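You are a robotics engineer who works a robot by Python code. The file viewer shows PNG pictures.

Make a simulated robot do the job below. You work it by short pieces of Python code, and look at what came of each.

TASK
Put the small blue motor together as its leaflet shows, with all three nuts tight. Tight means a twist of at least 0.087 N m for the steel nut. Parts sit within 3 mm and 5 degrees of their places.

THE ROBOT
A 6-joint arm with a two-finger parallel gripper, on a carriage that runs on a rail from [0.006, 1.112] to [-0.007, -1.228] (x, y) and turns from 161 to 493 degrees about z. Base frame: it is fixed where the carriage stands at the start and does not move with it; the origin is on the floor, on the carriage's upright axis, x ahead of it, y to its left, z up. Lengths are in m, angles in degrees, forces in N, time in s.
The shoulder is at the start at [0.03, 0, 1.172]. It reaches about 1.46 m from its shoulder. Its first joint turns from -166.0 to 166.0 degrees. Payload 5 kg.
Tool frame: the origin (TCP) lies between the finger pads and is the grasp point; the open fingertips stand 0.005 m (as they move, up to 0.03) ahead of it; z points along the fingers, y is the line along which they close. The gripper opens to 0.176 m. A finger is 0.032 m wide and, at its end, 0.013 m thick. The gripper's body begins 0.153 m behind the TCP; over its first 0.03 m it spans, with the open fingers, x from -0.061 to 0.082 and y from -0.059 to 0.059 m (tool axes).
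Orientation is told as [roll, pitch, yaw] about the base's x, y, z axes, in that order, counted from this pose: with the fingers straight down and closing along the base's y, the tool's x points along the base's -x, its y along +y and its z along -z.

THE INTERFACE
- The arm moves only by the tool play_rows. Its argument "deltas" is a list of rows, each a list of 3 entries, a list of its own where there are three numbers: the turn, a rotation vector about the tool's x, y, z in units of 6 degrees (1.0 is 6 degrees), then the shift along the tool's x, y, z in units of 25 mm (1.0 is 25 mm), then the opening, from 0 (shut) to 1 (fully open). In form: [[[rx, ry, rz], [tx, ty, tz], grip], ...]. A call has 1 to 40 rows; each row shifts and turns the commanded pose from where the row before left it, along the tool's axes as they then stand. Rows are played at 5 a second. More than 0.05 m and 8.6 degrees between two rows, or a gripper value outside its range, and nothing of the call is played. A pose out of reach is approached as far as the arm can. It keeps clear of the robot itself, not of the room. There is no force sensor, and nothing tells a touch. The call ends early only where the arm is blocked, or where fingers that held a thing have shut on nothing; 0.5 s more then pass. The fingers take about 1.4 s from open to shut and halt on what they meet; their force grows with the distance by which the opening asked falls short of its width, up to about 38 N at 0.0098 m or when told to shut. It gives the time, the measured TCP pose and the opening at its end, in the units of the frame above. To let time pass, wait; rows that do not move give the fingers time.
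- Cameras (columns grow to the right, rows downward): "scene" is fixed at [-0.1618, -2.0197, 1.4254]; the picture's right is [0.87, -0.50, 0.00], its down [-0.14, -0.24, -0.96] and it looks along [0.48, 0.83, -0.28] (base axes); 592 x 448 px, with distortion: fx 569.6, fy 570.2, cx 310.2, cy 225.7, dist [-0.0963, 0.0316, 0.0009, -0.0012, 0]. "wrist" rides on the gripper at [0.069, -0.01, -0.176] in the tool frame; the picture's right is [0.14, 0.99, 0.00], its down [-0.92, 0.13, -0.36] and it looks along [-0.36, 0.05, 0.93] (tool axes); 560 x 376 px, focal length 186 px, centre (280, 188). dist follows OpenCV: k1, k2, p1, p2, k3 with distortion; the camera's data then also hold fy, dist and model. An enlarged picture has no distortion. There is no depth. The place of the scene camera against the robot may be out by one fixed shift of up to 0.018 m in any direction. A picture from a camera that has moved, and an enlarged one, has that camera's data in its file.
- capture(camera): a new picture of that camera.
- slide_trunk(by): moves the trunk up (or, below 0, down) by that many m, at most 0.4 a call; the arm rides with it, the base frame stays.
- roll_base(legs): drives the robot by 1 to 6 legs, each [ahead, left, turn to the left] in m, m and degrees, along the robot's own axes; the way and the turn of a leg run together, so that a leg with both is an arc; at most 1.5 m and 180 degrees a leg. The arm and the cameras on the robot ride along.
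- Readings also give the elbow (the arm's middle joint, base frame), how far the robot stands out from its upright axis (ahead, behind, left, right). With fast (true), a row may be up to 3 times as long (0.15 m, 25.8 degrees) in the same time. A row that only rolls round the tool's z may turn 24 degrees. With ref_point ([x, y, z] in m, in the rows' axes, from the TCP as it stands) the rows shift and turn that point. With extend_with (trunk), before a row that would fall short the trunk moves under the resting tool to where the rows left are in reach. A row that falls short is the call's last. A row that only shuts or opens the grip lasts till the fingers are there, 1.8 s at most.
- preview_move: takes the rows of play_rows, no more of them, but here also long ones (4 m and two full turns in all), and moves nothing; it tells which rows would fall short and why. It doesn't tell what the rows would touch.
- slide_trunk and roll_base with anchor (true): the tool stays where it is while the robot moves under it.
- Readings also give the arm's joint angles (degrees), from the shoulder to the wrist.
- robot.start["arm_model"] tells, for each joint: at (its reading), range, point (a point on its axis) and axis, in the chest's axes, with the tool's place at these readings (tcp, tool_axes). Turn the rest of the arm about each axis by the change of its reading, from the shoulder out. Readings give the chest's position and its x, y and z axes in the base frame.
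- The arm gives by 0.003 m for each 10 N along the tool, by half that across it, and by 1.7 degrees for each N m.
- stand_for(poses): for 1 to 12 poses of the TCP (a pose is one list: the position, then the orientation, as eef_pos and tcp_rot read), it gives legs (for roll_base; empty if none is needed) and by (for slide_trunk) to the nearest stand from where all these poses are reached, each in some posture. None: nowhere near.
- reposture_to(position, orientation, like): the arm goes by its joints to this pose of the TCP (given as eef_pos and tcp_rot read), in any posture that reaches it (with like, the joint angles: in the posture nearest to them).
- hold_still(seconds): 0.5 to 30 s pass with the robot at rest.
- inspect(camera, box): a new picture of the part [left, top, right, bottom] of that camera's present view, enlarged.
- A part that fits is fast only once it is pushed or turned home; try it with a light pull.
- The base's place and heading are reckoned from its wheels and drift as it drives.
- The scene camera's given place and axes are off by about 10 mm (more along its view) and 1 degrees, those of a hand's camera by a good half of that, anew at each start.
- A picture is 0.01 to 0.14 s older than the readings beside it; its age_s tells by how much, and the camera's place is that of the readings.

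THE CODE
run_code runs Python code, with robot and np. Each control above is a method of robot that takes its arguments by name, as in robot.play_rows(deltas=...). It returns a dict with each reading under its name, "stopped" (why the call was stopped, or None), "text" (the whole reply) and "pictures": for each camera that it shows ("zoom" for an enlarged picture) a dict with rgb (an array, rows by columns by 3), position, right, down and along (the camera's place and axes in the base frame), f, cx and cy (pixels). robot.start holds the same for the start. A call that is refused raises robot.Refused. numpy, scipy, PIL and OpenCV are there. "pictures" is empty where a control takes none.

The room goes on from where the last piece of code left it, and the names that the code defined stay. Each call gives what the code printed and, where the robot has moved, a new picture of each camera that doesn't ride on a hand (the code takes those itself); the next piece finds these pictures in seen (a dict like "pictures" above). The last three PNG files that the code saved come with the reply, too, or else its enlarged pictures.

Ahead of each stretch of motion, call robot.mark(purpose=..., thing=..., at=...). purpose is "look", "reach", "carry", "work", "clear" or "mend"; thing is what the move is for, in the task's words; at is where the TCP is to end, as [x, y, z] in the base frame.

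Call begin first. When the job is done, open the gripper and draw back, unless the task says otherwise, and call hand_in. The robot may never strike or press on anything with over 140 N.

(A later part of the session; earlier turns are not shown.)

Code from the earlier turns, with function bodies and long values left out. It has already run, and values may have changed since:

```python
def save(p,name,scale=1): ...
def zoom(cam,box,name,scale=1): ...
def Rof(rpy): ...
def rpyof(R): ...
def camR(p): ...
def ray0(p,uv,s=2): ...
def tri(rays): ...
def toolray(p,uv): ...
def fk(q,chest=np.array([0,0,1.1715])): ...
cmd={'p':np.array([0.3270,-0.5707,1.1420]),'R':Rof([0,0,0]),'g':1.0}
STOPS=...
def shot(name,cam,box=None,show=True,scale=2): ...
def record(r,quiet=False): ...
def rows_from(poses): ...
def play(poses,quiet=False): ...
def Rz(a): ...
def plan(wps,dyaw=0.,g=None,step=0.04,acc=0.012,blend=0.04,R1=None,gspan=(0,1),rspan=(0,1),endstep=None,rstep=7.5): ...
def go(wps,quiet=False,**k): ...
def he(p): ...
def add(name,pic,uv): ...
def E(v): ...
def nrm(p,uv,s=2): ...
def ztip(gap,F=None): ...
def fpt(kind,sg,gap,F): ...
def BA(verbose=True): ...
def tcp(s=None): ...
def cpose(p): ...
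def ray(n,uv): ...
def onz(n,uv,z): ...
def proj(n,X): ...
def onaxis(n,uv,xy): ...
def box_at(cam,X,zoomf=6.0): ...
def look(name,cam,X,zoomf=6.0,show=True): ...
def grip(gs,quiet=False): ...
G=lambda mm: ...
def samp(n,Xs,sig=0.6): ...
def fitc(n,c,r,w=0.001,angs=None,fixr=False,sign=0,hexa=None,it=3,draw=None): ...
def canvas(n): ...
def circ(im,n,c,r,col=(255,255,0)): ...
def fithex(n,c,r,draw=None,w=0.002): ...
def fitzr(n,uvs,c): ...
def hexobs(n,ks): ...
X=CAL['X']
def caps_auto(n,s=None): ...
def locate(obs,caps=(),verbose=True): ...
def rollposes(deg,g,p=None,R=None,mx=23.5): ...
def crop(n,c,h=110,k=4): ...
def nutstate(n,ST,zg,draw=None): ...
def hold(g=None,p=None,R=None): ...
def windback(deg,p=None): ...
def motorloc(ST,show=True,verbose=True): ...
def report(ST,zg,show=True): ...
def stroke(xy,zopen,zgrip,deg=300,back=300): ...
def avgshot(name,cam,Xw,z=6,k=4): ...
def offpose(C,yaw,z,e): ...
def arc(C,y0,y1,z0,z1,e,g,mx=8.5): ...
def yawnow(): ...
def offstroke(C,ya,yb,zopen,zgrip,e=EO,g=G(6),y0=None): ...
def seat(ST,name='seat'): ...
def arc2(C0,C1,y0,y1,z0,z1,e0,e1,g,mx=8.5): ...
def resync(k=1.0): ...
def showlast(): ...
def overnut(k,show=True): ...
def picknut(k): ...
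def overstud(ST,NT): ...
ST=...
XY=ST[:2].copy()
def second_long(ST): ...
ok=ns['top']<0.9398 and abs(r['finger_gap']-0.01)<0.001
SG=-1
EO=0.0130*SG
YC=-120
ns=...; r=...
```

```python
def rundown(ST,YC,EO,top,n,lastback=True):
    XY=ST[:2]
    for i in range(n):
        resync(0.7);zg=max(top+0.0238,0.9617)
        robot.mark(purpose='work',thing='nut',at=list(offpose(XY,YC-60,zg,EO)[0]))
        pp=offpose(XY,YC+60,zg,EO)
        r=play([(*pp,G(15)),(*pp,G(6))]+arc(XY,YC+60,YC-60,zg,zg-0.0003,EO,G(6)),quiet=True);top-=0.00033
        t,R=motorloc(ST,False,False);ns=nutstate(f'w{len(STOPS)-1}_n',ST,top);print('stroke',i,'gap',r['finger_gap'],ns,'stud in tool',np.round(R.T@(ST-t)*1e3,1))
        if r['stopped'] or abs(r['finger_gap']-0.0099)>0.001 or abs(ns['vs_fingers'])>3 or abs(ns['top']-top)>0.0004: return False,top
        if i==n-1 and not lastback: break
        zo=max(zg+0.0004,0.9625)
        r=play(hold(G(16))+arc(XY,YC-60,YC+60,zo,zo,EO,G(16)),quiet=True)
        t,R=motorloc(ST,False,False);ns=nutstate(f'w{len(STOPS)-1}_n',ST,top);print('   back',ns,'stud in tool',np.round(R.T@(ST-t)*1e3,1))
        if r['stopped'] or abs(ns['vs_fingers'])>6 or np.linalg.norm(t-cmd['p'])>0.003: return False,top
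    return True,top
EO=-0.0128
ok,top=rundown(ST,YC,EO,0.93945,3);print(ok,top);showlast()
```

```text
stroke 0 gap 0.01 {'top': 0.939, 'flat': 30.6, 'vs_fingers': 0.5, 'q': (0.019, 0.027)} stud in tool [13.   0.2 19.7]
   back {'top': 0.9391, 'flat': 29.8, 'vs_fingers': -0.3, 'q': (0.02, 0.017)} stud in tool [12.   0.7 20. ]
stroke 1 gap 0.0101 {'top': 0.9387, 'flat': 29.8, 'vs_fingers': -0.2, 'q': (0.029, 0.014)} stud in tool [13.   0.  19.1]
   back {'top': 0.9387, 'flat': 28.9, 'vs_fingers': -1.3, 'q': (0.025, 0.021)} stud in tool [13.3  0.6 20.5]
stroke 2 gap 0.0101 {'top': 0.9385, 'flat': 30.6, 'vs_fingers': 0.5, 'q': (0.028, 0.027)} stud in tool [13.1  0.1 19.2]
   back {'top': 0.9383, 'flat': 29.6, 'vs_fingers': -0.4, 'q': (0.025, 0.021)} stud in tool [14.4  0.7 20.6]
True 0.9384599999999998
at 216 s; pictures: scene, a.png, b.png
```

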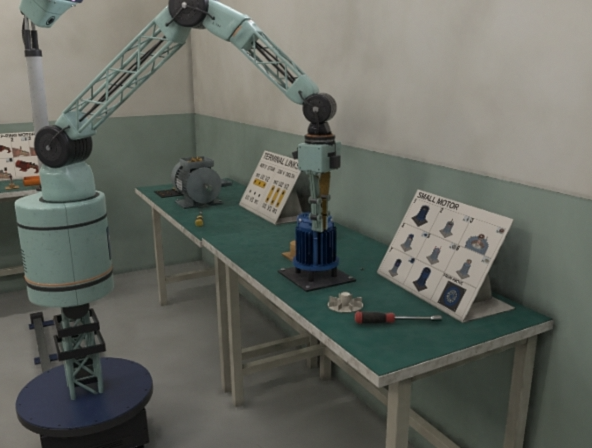

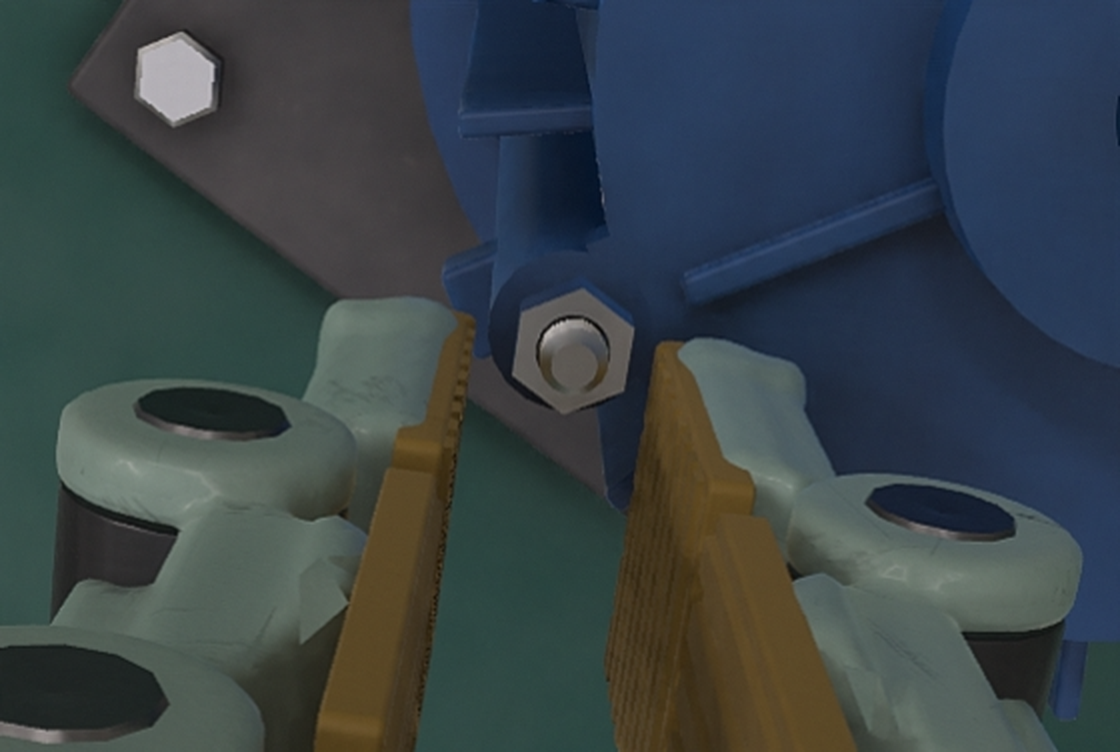

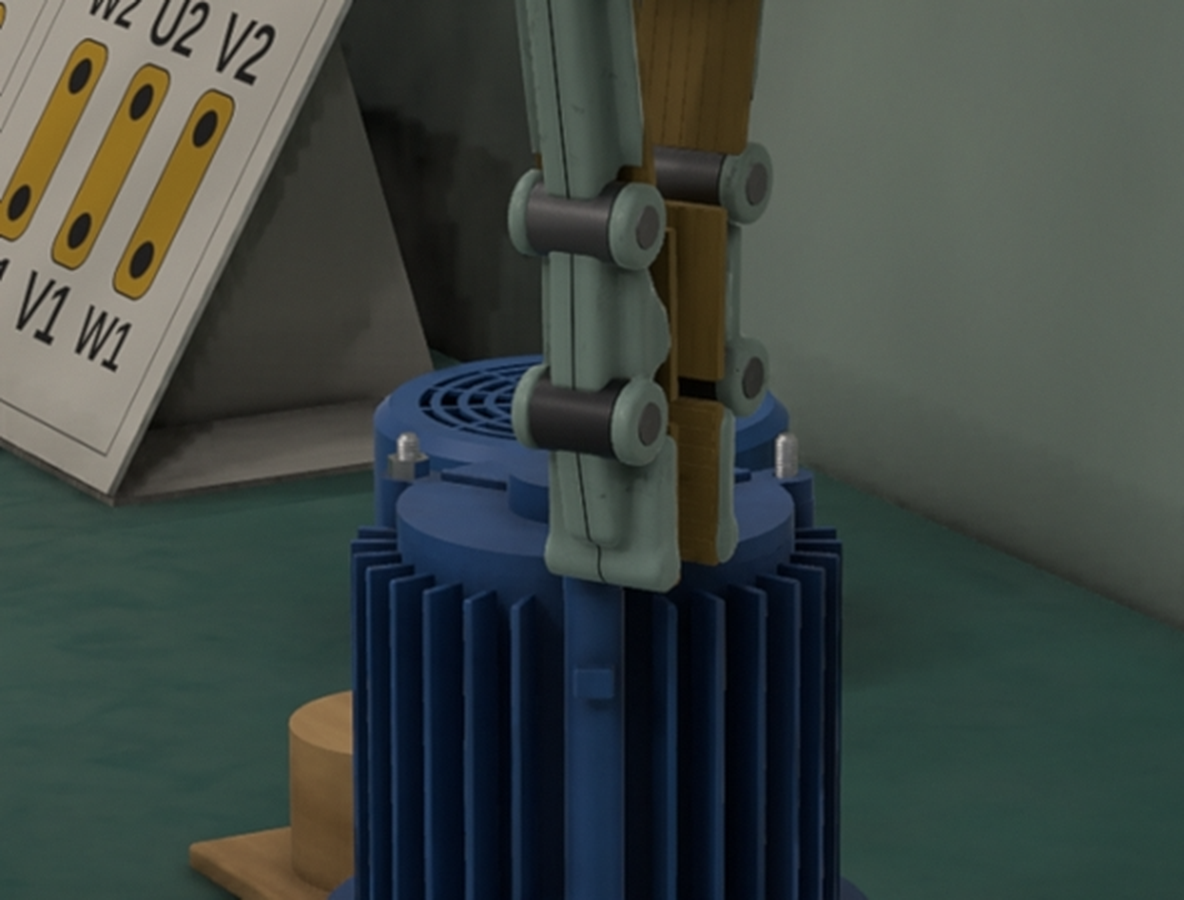

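```python
ok,top=rundown(ST,YC,EO,top,4,lastback=False);print(ok,top);showlast()
```

```text
stroke 0 gap 0.01 {'top': 0.9381, 'flat': 30.3, 'vs_fingers': 0.3, 'q': (0.024, 0.027)} stud in tool [13.2  0.  18.2]
   back {'top': 0.9381, 'flat': 30.5, 'vs_fingers': 0.4, 'q': (0.023, 0.015)} stud in tool [12.9  1.2 19.3]
stroke 1 gap 0.0101 {'top': 0.9377, 'flat': 30.0, 'vs_fingers': 0.2, 'q': (0.025, 0.015)} stud in tool [13.   0.  18.4]
   back {'top': 0.9378, 'flat': 30.5, 'vs_fingers': 0.5, 'q': (0.019, 0.027)} stud in tool [13.   0.3 19.2]
stroke 2 gap 0.01 {'top': 0.9375, 'flat': 30.0, 'vs_fingers': -0.1, 'q': (0.026, 0.028)} stud in tool [13.1  0.1 18.9]
   back {'top': 0.9374, 'flat': 29.6, 'vs_fingers': -0.5, 'q': (0.019, 0.028)} stud in tool [14.1  1.2 20.6]
stroke 3 gap 0.0098 {'top': 0.937, 'flat': 30.6, 'vs_fingers': 0.5, 'q': (0.028, 0.027)} stud in tool [12.5  0.1 18.9]
True 0.9371399999999996
at 244 s; pictures: scene, a.png, b.png
```

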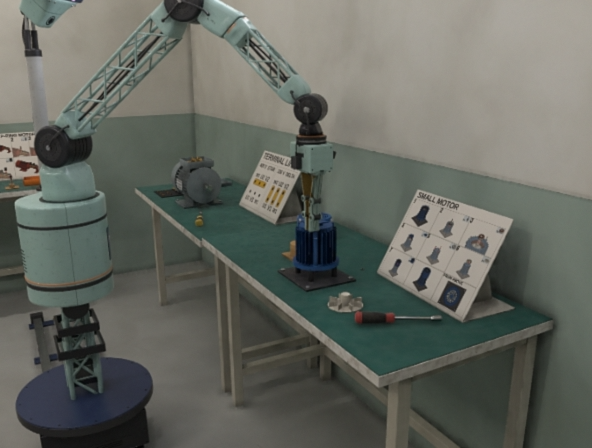

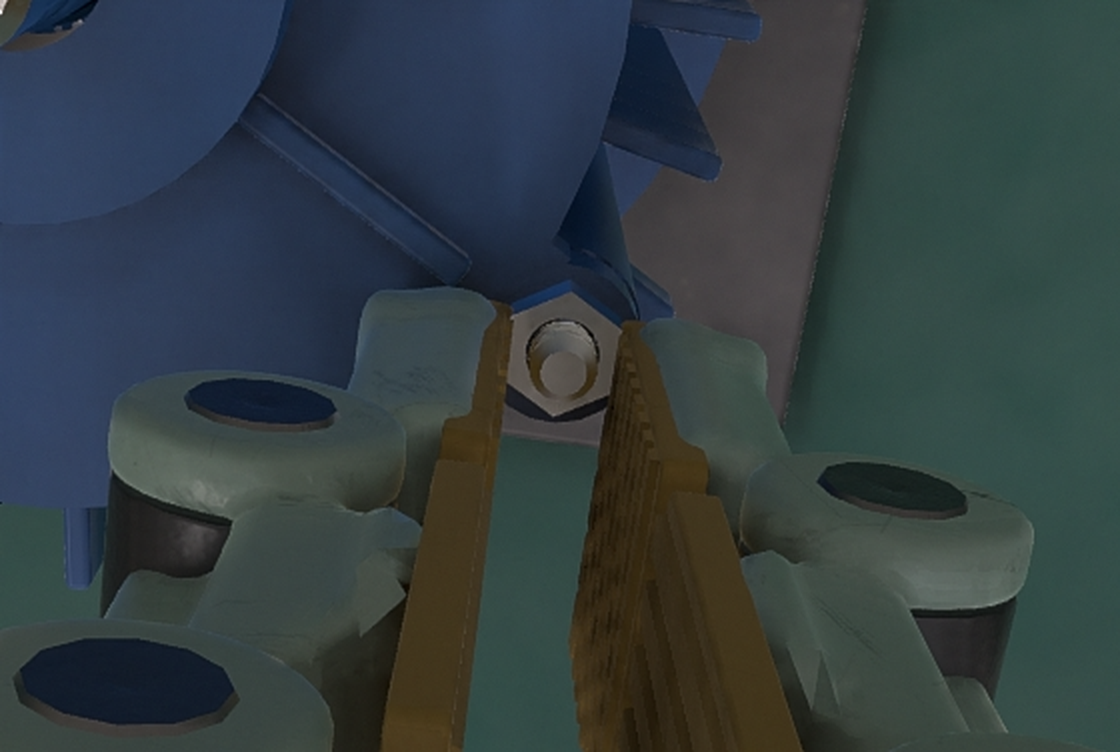

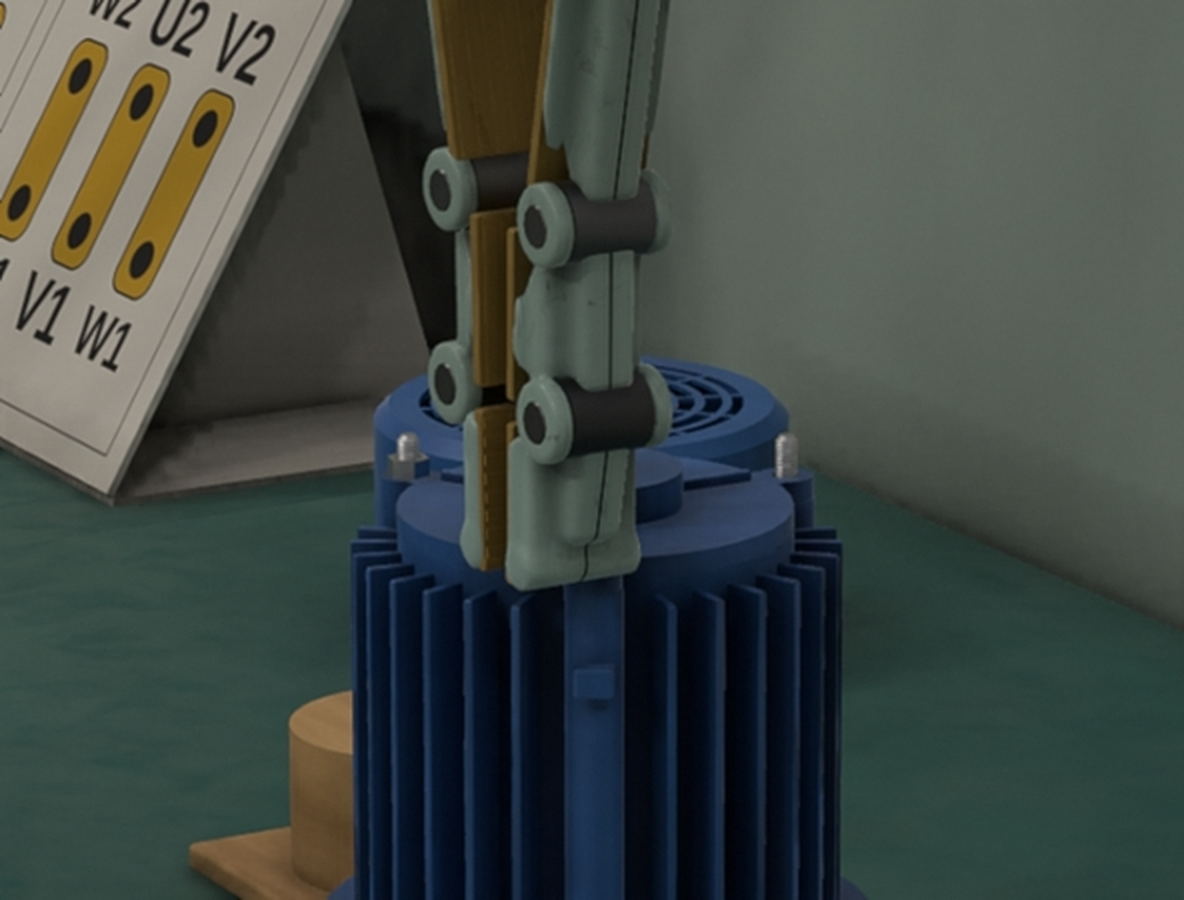

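```python
ET=-0.0106
r=play(hold(G(16))+arc2(XY,XY,YC-60,YC,0.9624,0.9615,EO,ET,G(16)))
ns=report(ST,0.9371,show=False);resync(0.8)
pp=offpose(XY,YC,0.9612,ET)
robot.mark(purpose='work',thing='nut',at=list(offpose(XY,YC-40,0.9612,ET)[0]))
r=play([(*pp,G(15)),(*pp,0)]+arc(XY,YC,YC-32,0.9612,0.9611,ET,0,mx=6))
ns=report(ST,0.9371);t,R=tcp();print('stud in tool',R.T@(ST-t))
```

```text
stop 77 t 246.4 pos [ 0.6503 -0.6014  0.962 ] rot [  -0.2   -0.1 -119.9] gap 0.0167 | meas-cmd mm [-2.2 -0.2  0.5] cmd rot [   0.    0. -120.] q7 76.0 chest z 1.1728  
located 77 [ 0.651  -0.6017  0.962 ] [  -0.2    -0.06 -119.88] est-cmd [-1.5 -0.6  0.5] n 7 2 max res 2.5
{'top': 0.9371, 'flat': 30.8, 'vs_fingers': 0.7, 'q': (0.018, 0.027)} tcp-stud [-6.8 -9.7 18.8] tips 0.9336
stop 78 t 249.0 pos [ 0.6479 -0.5975  0.9615] rot [   0.1    0.1 -151.6] gap 0.0102 | meas-cmd mm [-0.5 -0.5  0.4] cmd rot [   0.    0. -152.] q7 107.5 chest z 1.1728  
located 78 [ 0.6483 -0.597   0.9616] [   0.12    0.15 -151.6 ] est-cmd [-0.2 -0.1  0.5] n 7 2 max res 1.6
{'top': 0.937, 'flat': 2.7, 'vs_fingers': 4.3, 'q': (0.023, 0.027)} tcp-stud [-9.5 -5.  18.4] tips 0.9338
stud in tool [0.0107 0.0001 0.0184]
at 249 s; pictures: scene, w78_n.png, s78_n.png
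```

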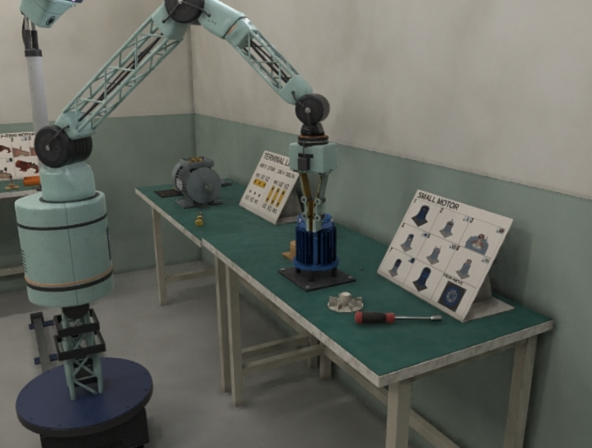

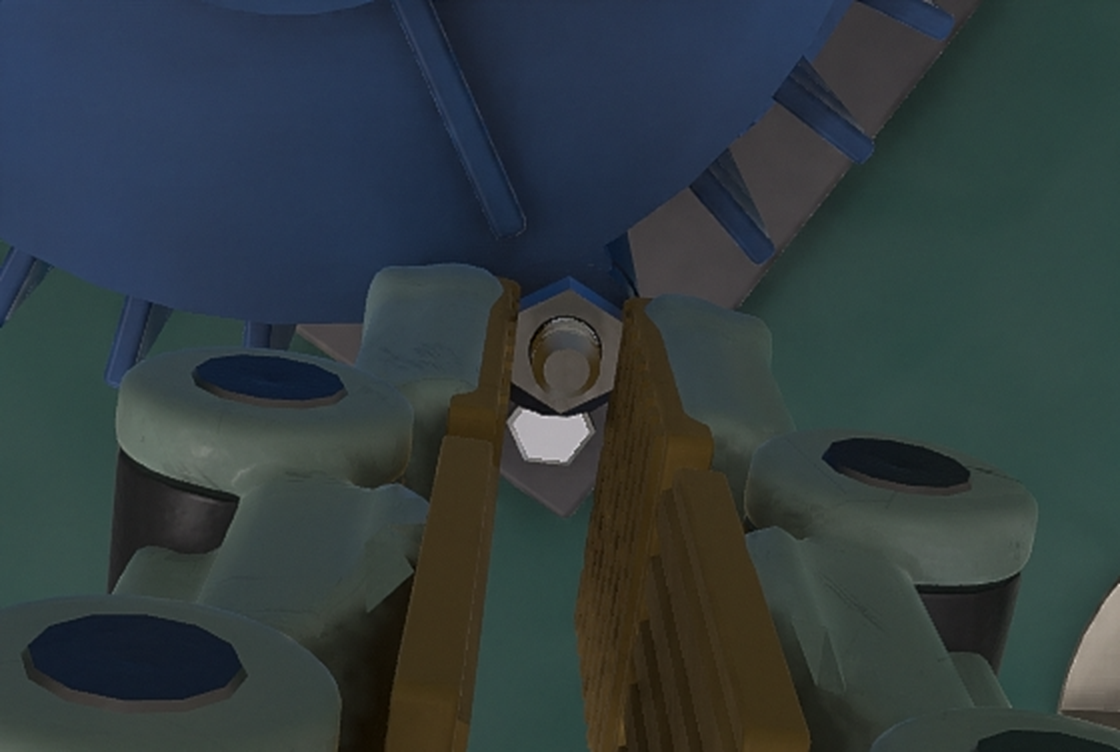

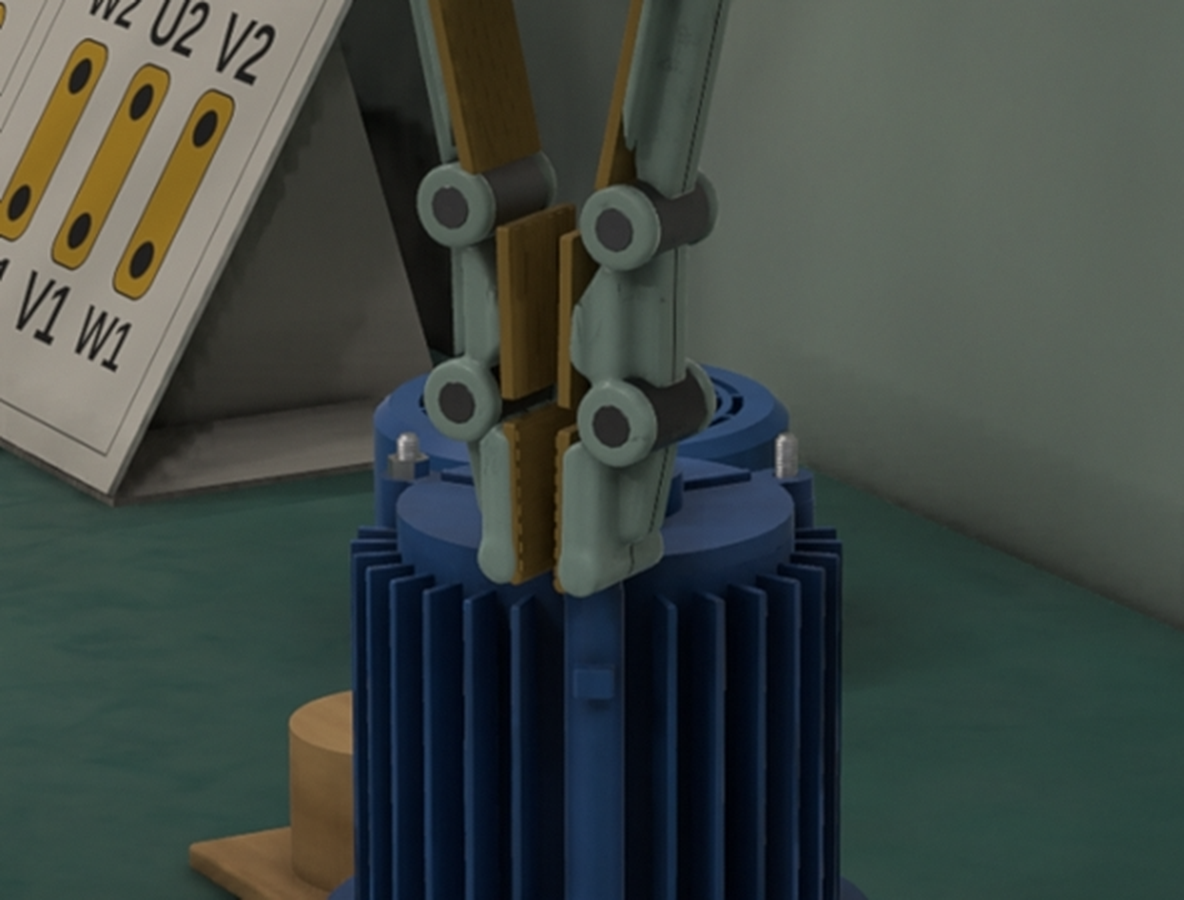

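```python
r=play(arc(XY,YC-32,YC-43,0.9611,0.9608,ET,0,mx=5))
ns=report(ST,0.9371);t,R=tcp();print('stud in tool',R.T@(ST-t))
```

```text
stop 79 t 250.1 pos [ 0.6475 -0.5954  0.9614] rot [   0.     0.  -162.7] gap 0.0109 | meas-cmd mm [-0.2 -0.3  0.6] cmd rot [   0.    0. -163.] q7 118.6 chest z 1.1728  
located 79 [ 0.6476 -0.5951  0.9618] [   0.02    0.   -162.56] est-cmd [-0.1 -0.   1. ] n 7 2 max res 2.5
{'top': 0.937, 'flat': 58.8, 'vs_fingers': 11.4, 'q': (0.026, 0.029)} tcp-stud [-10.2  -3.1  18.6] tips 0.9339
stud in tool [0.0107 0.0001 0.0186]
at 250 s; pictures: scene, w79_n.png, s79_n.png
```

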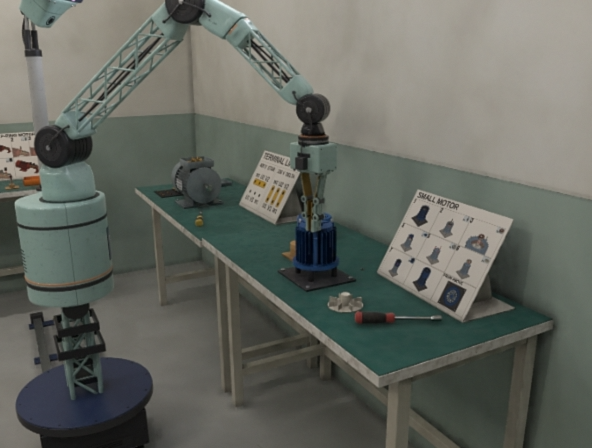

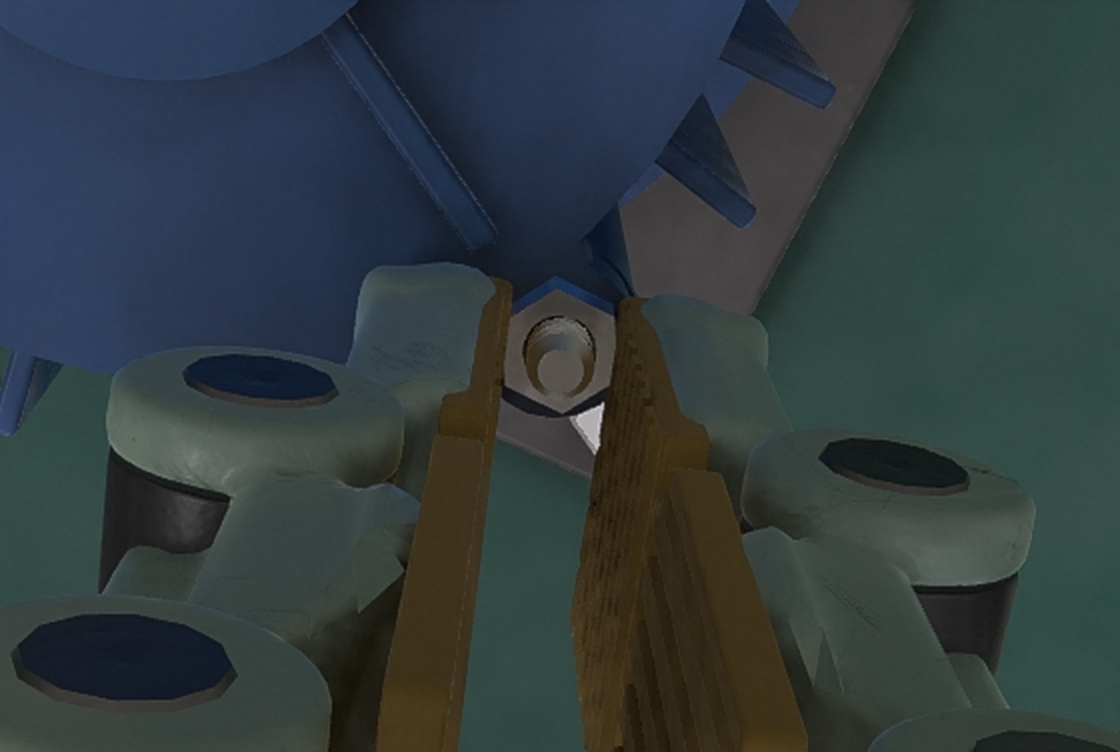

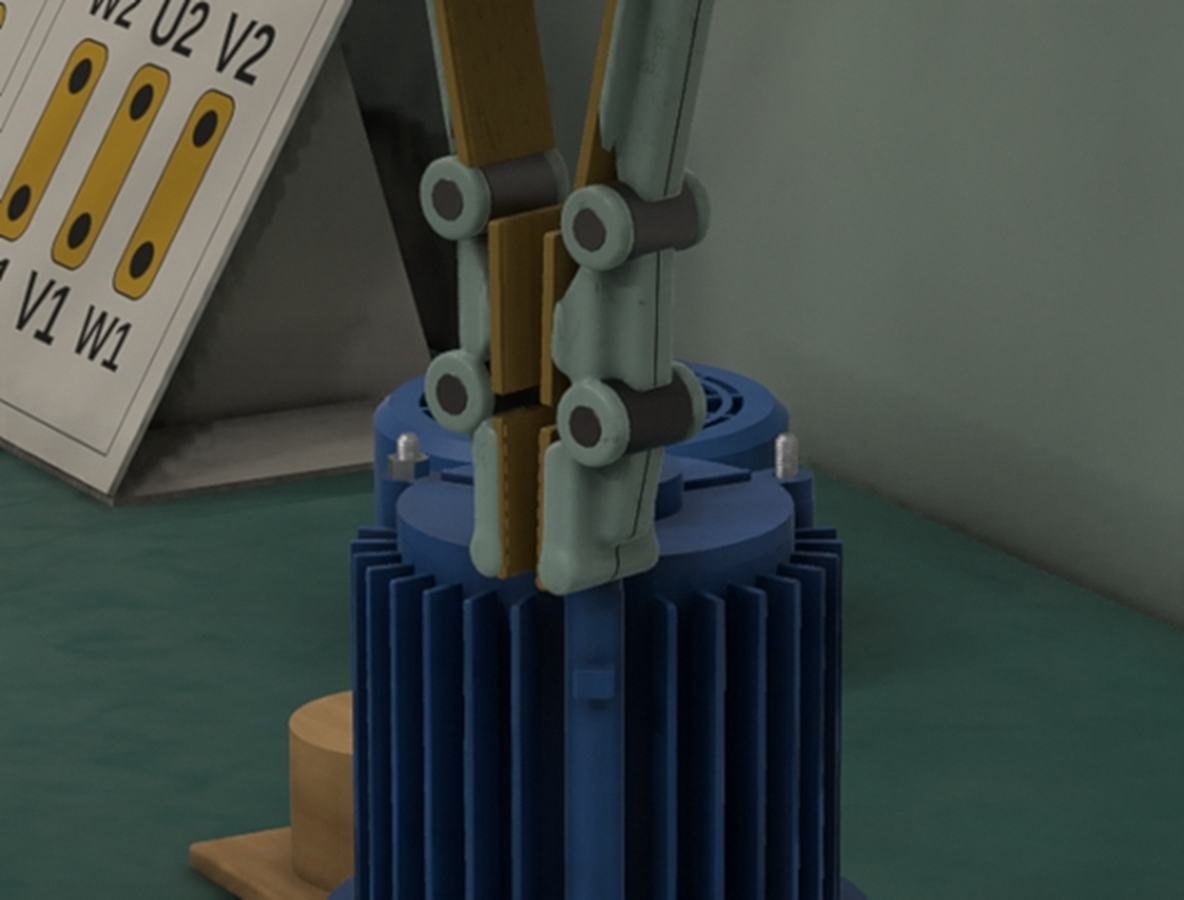

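```python
robot.mark(purpose='clear',thing='nut',at=list(cmd['p']+[0,0,0.05]))
r=play(hold(G(18)))
NC=X['nutC']
robot.mark(purpose='reach',thing='nut',at=[NC[0],NC[1],0.7885])
ps=plan([[cmd['p'][0],cmd['p'][1],1.022],[NC[0],NC[1],1.022],[NC[0],NC[1],0.803]],dyaw=73,rspan=(0.06,0.65),g=G(22),blend=[0.02,0.05],step=0.035,acc=0.009,endstep=0.006)
r=play(ps)
t,R=overnut('nutC')
seat(X['stud2'])
```

```text
stop 80 t 250.8 pos [ 0.6474 -0.5954  0.9618] rot [   0.1    0.  -163. ] gap 0.0176 | meas-cmd mm [-0.3 -0.3  1. ] cmd rot [   0.    0. -163.] q7 119.2 chest z 1.1728  
stop 81 t 255.4 pos [ 0.8519 -0.5635  0.8033] rot [  0.1   0.1 -90.1] gap 0.0202 | meas-cmd mm [-0.6 -0.3  0.3] cmd rot [  0.   0. -90.] q7 55.5 chest z 1.1728  
(array([ 0.8533, -0.5634,  0.7635]), 0.00507, 0.031, 59.6)
located 81 [ 0.8516 -0.563   0.8025] [  0.08   0.13 -90.08] est-cmd [-0.9  0.3 -0.5] n 1 2 max res 2.0
nut in tool [-0.3383  0.852  38.9686] flats vs fingers -0.315120614373285
at 255 s; pictures: scene, w81_a.png, s81_a.png, seat.png
```

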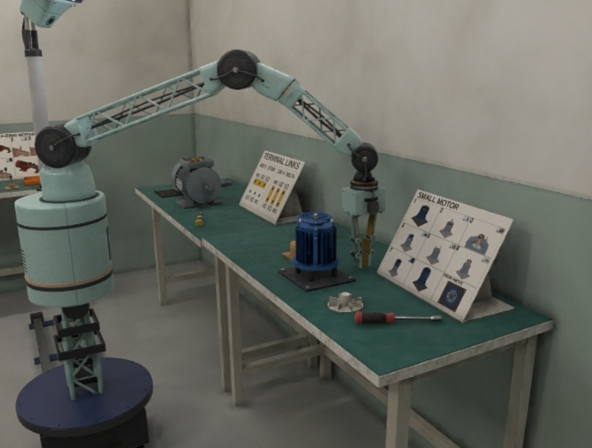

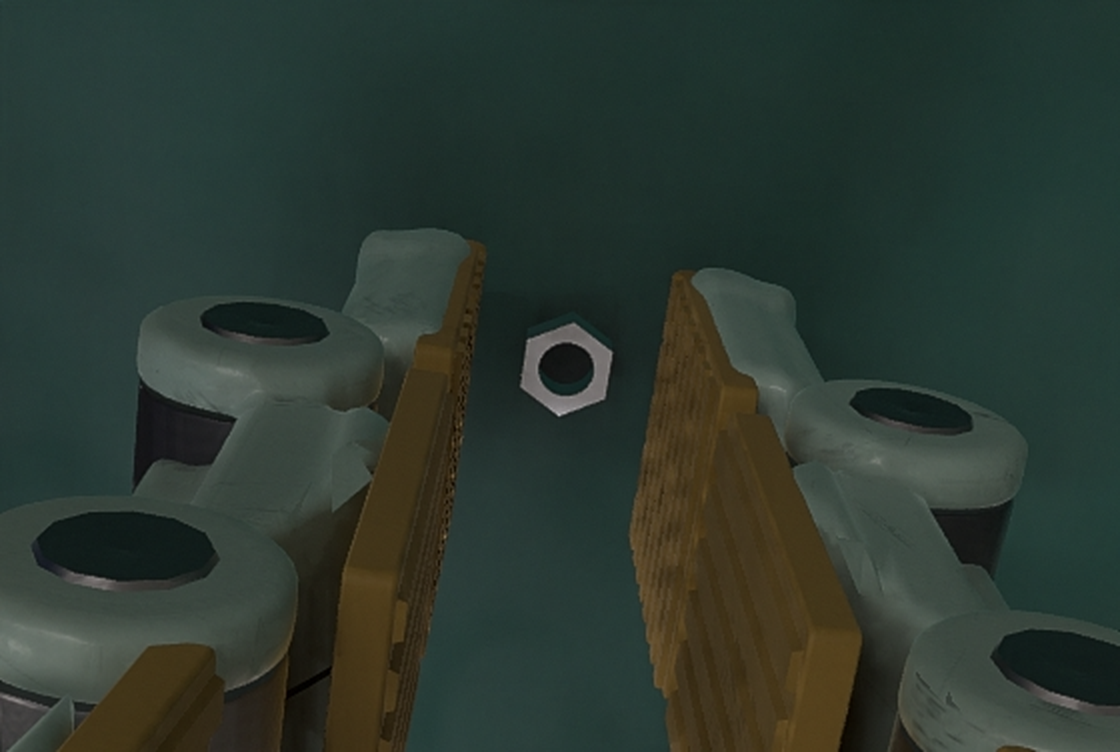

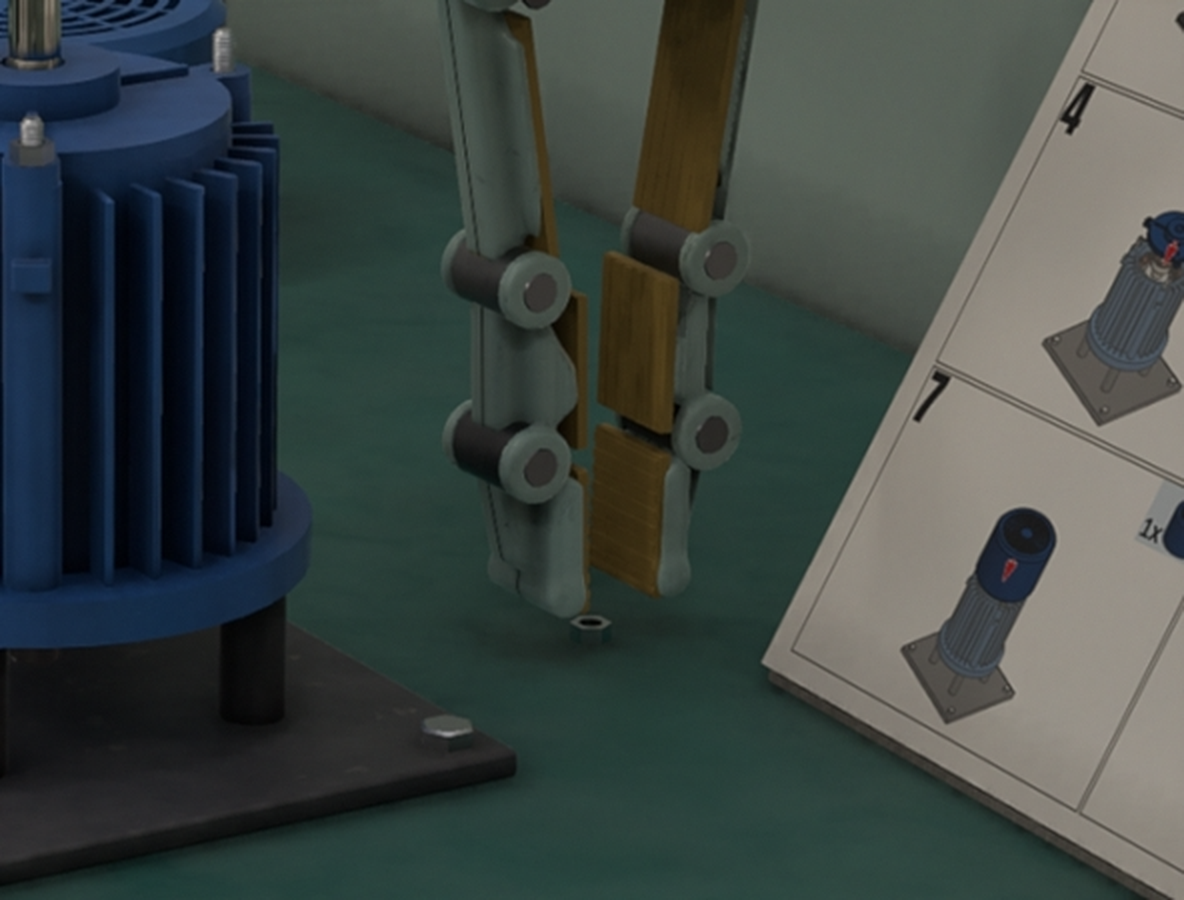

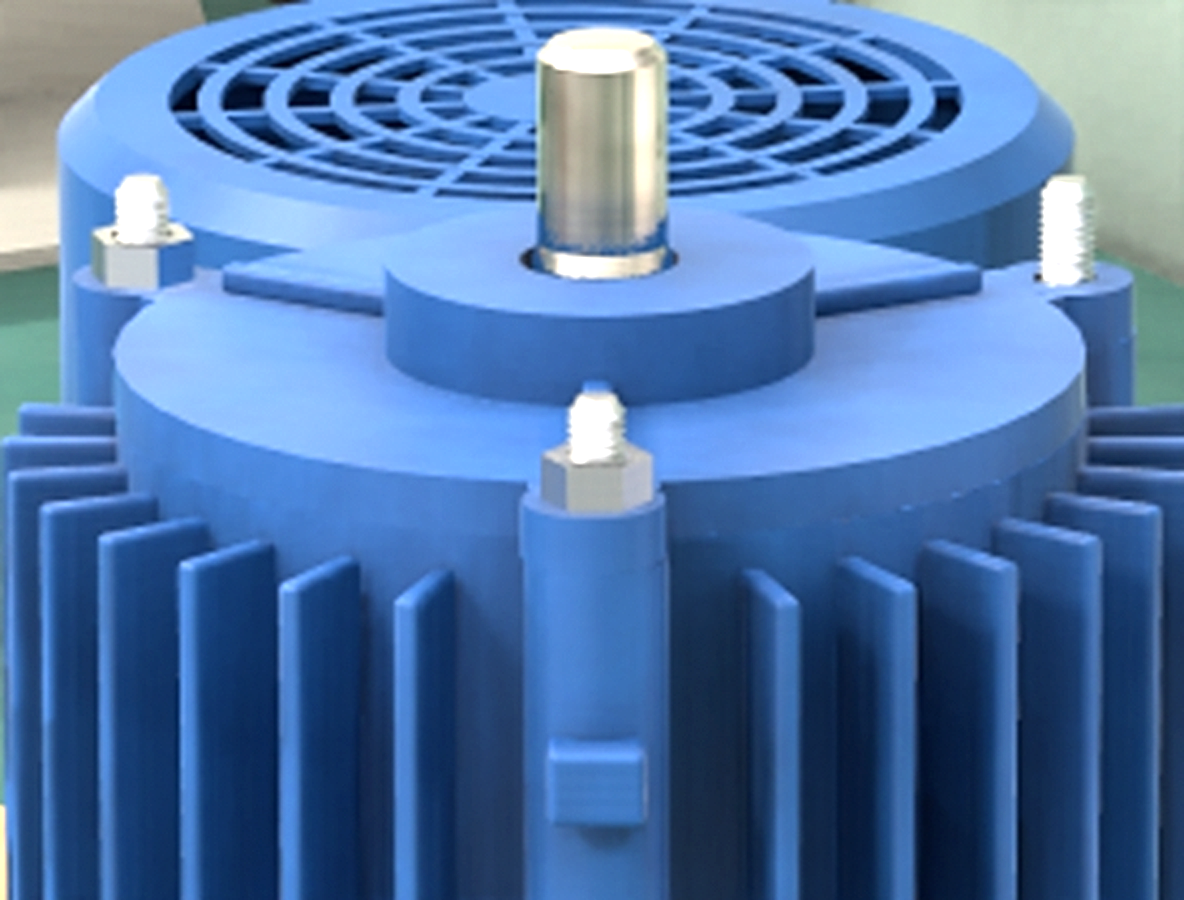

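```python
r,NT=picknut('nutC');LOOSE=[]
if abs(r['finger_gap']-0.010)<0.0012:
    ST=X['stud3']
    robot.mark(purpose='carry',thing='nut',at=[ST[0],ST[1],0.966])
    ps=plan([[cmd['p'][0],cmd['p'][1],0.995],[ST[0],ST[1],0.995],[ST[0],ST[1],0.977]],dyaw=210,rspan=(0.09,0.98),blend=[0.05,0.012],step=0.035,acc=0.009,endstep=0.004,rstep=8.3)
    print(len(ps),robot.preview_move(deltas=rows_from(ps))['text'])
    r=play(ps); d=overstud(ST,NT)
```

```text
stop 82 t 257.0 pos [ 0.8525 -0.5637  0.7896] rot [  0.    0.1 -90.1] gap 0.0101 | meas-cmd mm [-0.  -0.5  1.2] cmd rot [  0.   0. -90.] q7 55.5 chest z 1.1728  
(array([ 0.8533, -0.5638,  0.7635]), 0.00328, 0.021, 0.0)
located 82 [ 0.8525 -0.5632  0.7888] [  0.06   0.08 -90.05] est-cmd [-0.1  0.   0.4] n 1 2 max res 0.3
nut top in tool [-0.0001  0.0001  0.0253]
31 every row is in reach
stop 83 t 263.7 pos [ 0.7467 -0.5424  0.9786] rot [  0.2  -0.2 120.1] gap 0.0101 | meas-cmd mm [ 1.7 -0.2  1.6] cmd rot [  0.   0. 120.] q7 -157.1 chest z 1.1728  
located 83 [ 0.7461 -0.5413  0.9783] [  0.16  -0.17 120.15] est-cmd [1.1 0.8 1.3] n 3 2 max res 5.2
nut-stud [0.9865 0.8573 9.6517] in tool [-0.      0.      0.0253] (0.0033, 0.013, 0.0)
at 264 s; pictures: scene, w83_n.png, s83_n.png
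```

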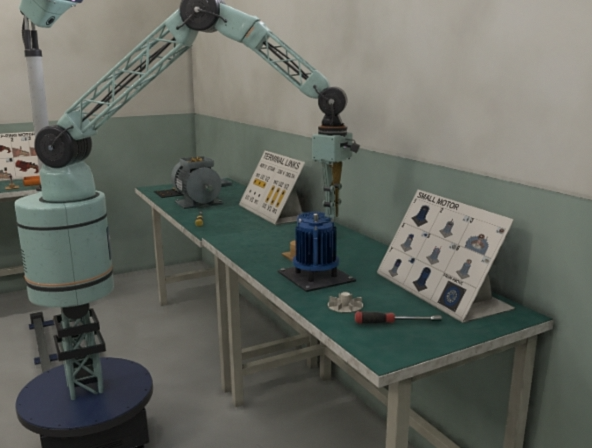

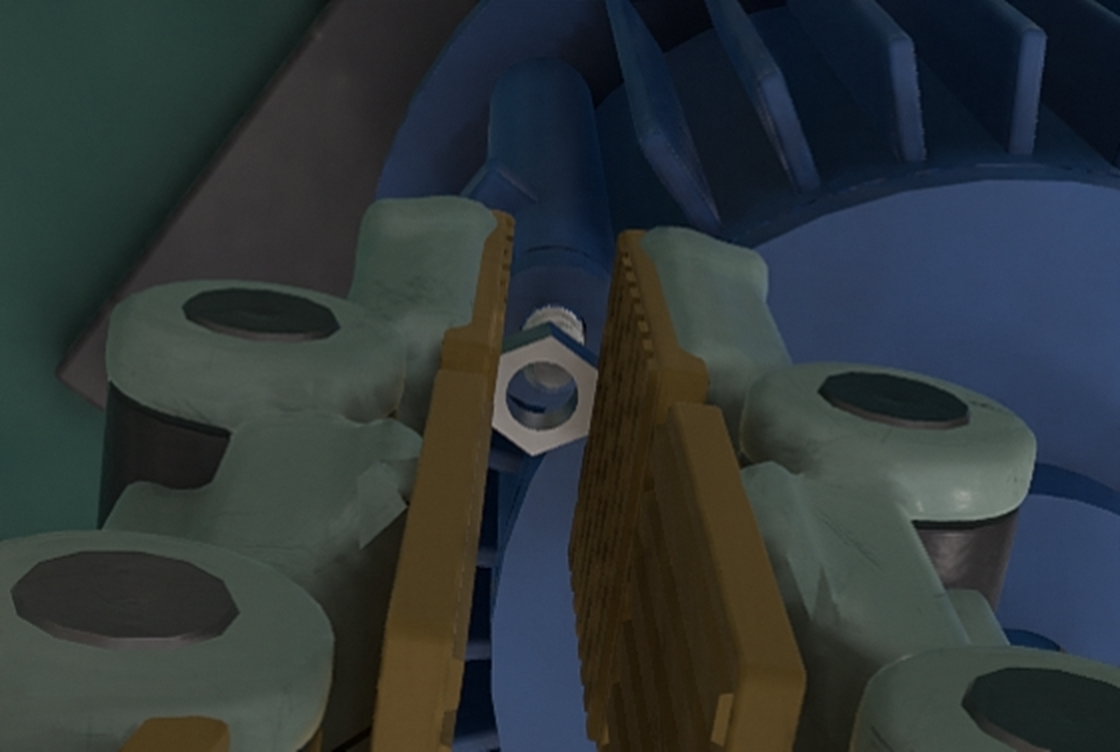

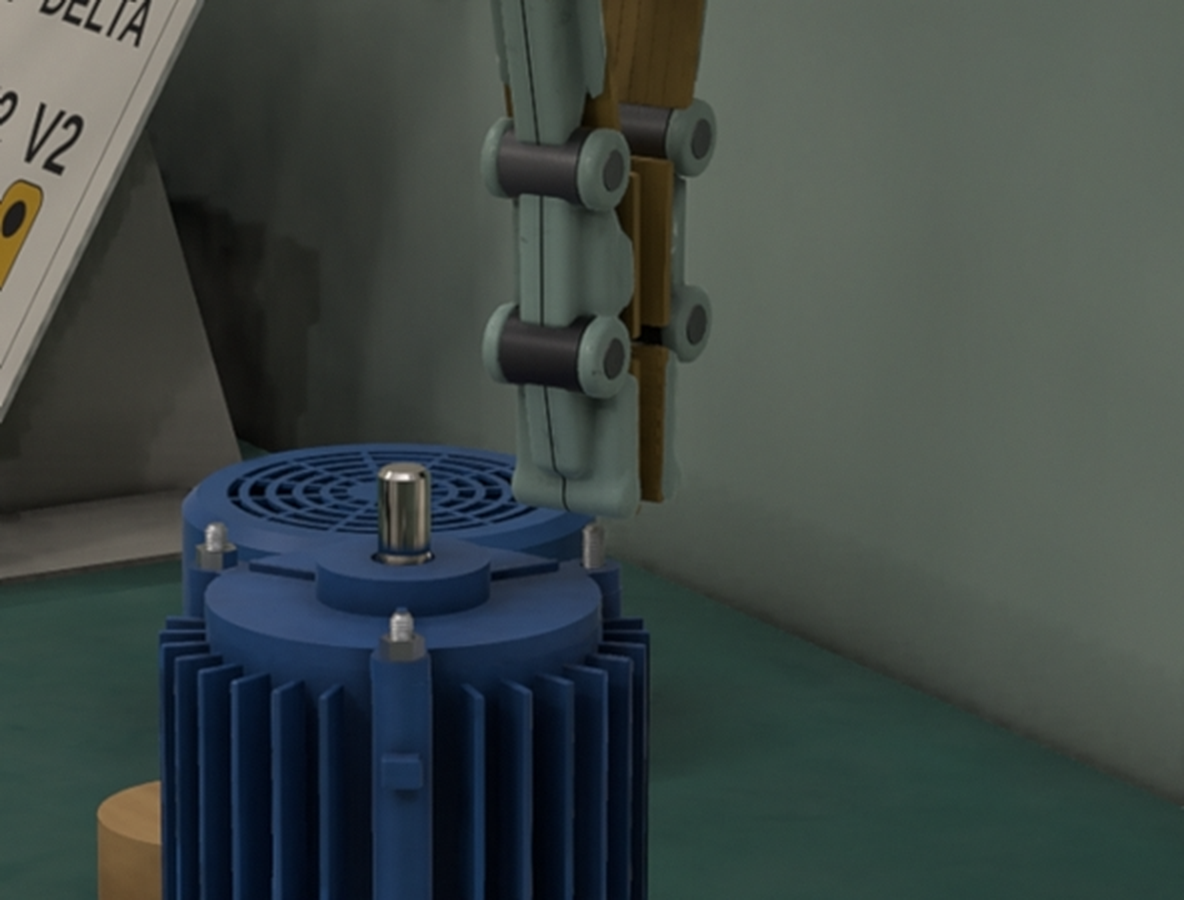

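```python
resync();XY=ST[:2].copy()
r=go([[ST[0],ST[1],0.976],[ST[0],ST[1],0.9646]],step=0.003,acc=0.0012,blend=0.001)
ns=report(ST,0.9412,show=False)
if abs(ns['top']-0.9412)<0.0006 and abs(r['finger_gap']-0.01)<0.001:
    robot.mark(purpose='work',thing='nut',at=[ST[0],ST[1],0.9655])
    r=play(rollposes(300,0))
    ns=report(ST,0.9403,show=False)
    if ns['top']<0.9408 and abs(r['finger_gap']-0.01)<0.001:
        r=play(windback(300,[*XY,0.9662]))
        ns=report(ST,0.9403,show=False)
showlast()
```

```text
stop 84 t 265.4 pos [ 0.7453 -0.5424  0.9682] rot [  0.   -0.1 120.1] gap 0.0101 | meas-cmd mm [ 0.3 -0.2  3.6] cmd rot [  0.   0. 120.] q7 -157.4 chest z 1.1729  
located 84 [ 0.7451 -0.5424  0.9668] [ -0.02  -0.06 120.12] est-cmd [ 0.1 -0.2  2.2] n 4 2 max res 4.1
{'top': 0.9412, 'flat': 29.5, 'vs_fingers': -0.6, 'q': (0.016, 0.027)} tcp-stud [ 0.1 -0.2 23.5] tips 0.939
stop 85 t 269.3 pos [ 0.7448 -0.5415  0.9654] rot [   0.    -0.1 -180. ] gap 0.0101 | meas-cmd mm [-0.2  0.7  0.8] cmd rot [  0.   0. 180.] q7 142.7 chest z 1.1728  
located 85 [ 0.7453 -0.5422  0.9658] [  -0.09   -0.09 -179.92] est-cmd [ 0.3 -0.   1.2] n 7 2 max res 7.4
{'top': 0.9404, 'flat': 29.4, 'vs_fingers': -0.7, 'q': (0.018, 0.028)} tcp-stud [ 0.3 -0.  22.5] tips 0.9381
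stop 86 t 273.8 pos [ 0.7448 -0.5433  0.9653] rot [  0.2  -0.1 120.3] gap 0.016 | meas-cmd mm [-0.2 -1.1 -0.9] cmd rot [  0.   0. 120.] q7 -157.3 chest z 1.1728  
located 86 [ 0.7444 -0.5429  0.9656] [  0.19  -0.13 120.35] est-cmd [-0.6 -0.7 -0.6] n 3 2 max res 3.4
{'top': 0.9404, 'flat': 30.0, 'vs_fingers': -0.3, 'q': (0.018, 0.026)} tcp-stud [-0.6 -0.7 22.3] tips 0.9373
at 274 s; pictures: scene, a.png, b.png
```

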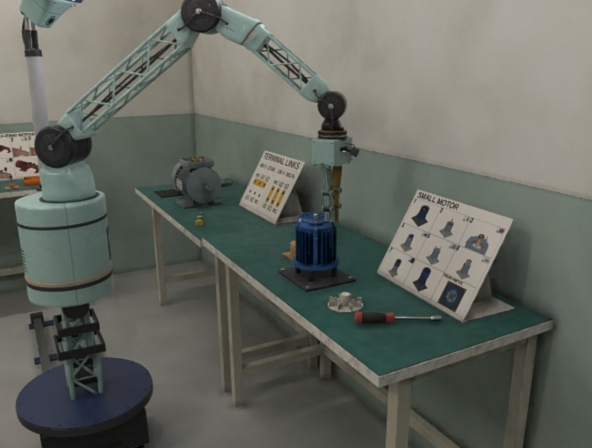

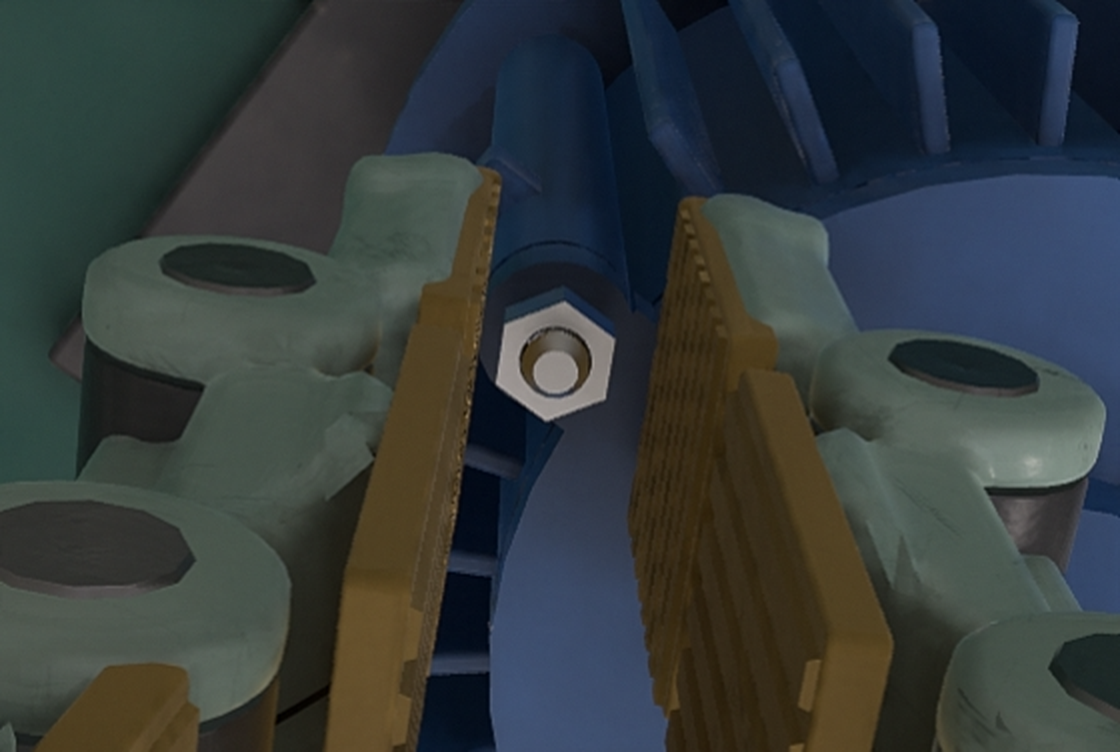

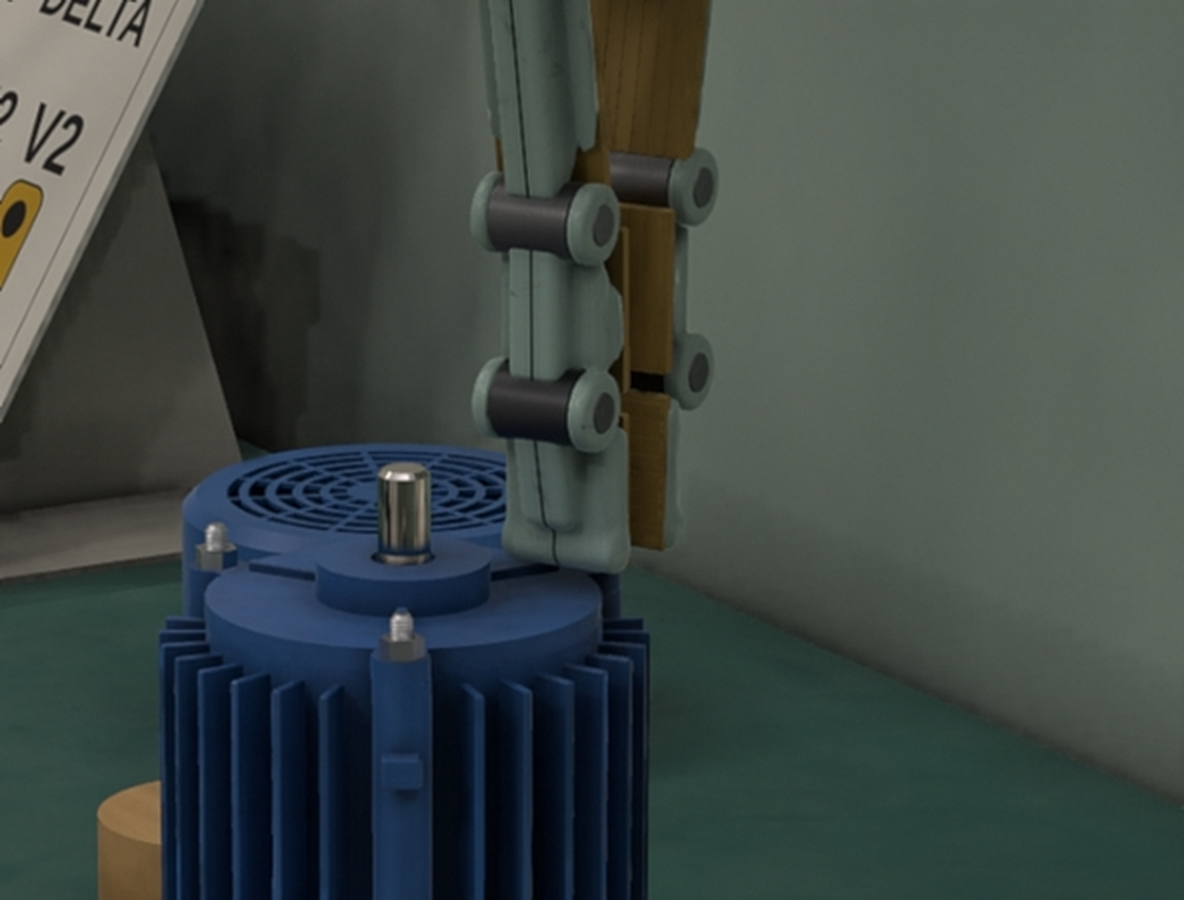

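```python
r,ns=second_long(ST)
ok=ns['top']<0.9399 and abs(r['finger_gap']-0.01)<0.001
EO=-0.0130;YC=0
if ok:
    ps=windback(180,[*XY,0.9663])+arc2(XY,XY,0,YC+60-16,0.9663,0.9655,0,EO,G(17))
    ps+=[(*offpose(XY,YC+60-8,0.9643,EO),G(17)),(*offpose(XY,YC+60-2,0.9633,EO),G(16)),(*offpose(XY,YC+60,0.9630,EO),G(16))]
    r=play(ps);ns=report(ST,0.9395,show=False);t,R=tcp();print('stud in tool',R.T@(ST-t))
showlast()
```

```text
stop 87 t 278.3 pos [ 0.7453 -0.5421  0.965 ] rot [  0.2  -0.1 179.7] gap 0.01 | meas-cmd mm [ 0.3  0.1 -0.5] cmd rot [  0.   0. 180.] q7 143.6 chest z 1.1728  
located 87 [ 0.7449 -0.5421  0.9648] [  0.22  -0.14 179.66] est-cmd [-0.1  0.1 -0.7] n 5 2 max res 6.7
{'top': 0.9396, 'flat': 29.6, 'vs_fingers': -0.1, 'q': (0.023, 0.027)} tcp-stud [-0.1  0.1 21.5] tips 0.9371
stop 88 t 283.2 pos [ 0.7517 -0.5324  0.9637] rot [ 0.   0.3 60. ] gap 0.0159 | meas-cmd mm [ 0.2 -1.5  0.7] cmd rot [ 0.  0. 60.] q7 -96.2 chest z 1.1728  
located 88 [ 0.7511 -0.5318  0.9635] [ 0.01  0.24 60.04] est-cmd [-0.4 -0.9  0.5] n 4 2 max res 1.3
{'top': 0.9394, 'flat': 30.3, 'vs_fingers': 0.3, 'q': (0.022, 0.016)} tcp-stud [ 6.1 10.4 20.2] tips 0.9352
stud in tool [0.012  0.0001 0.0202]
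at 283 s; pictures: scene, a.png, b.png
```

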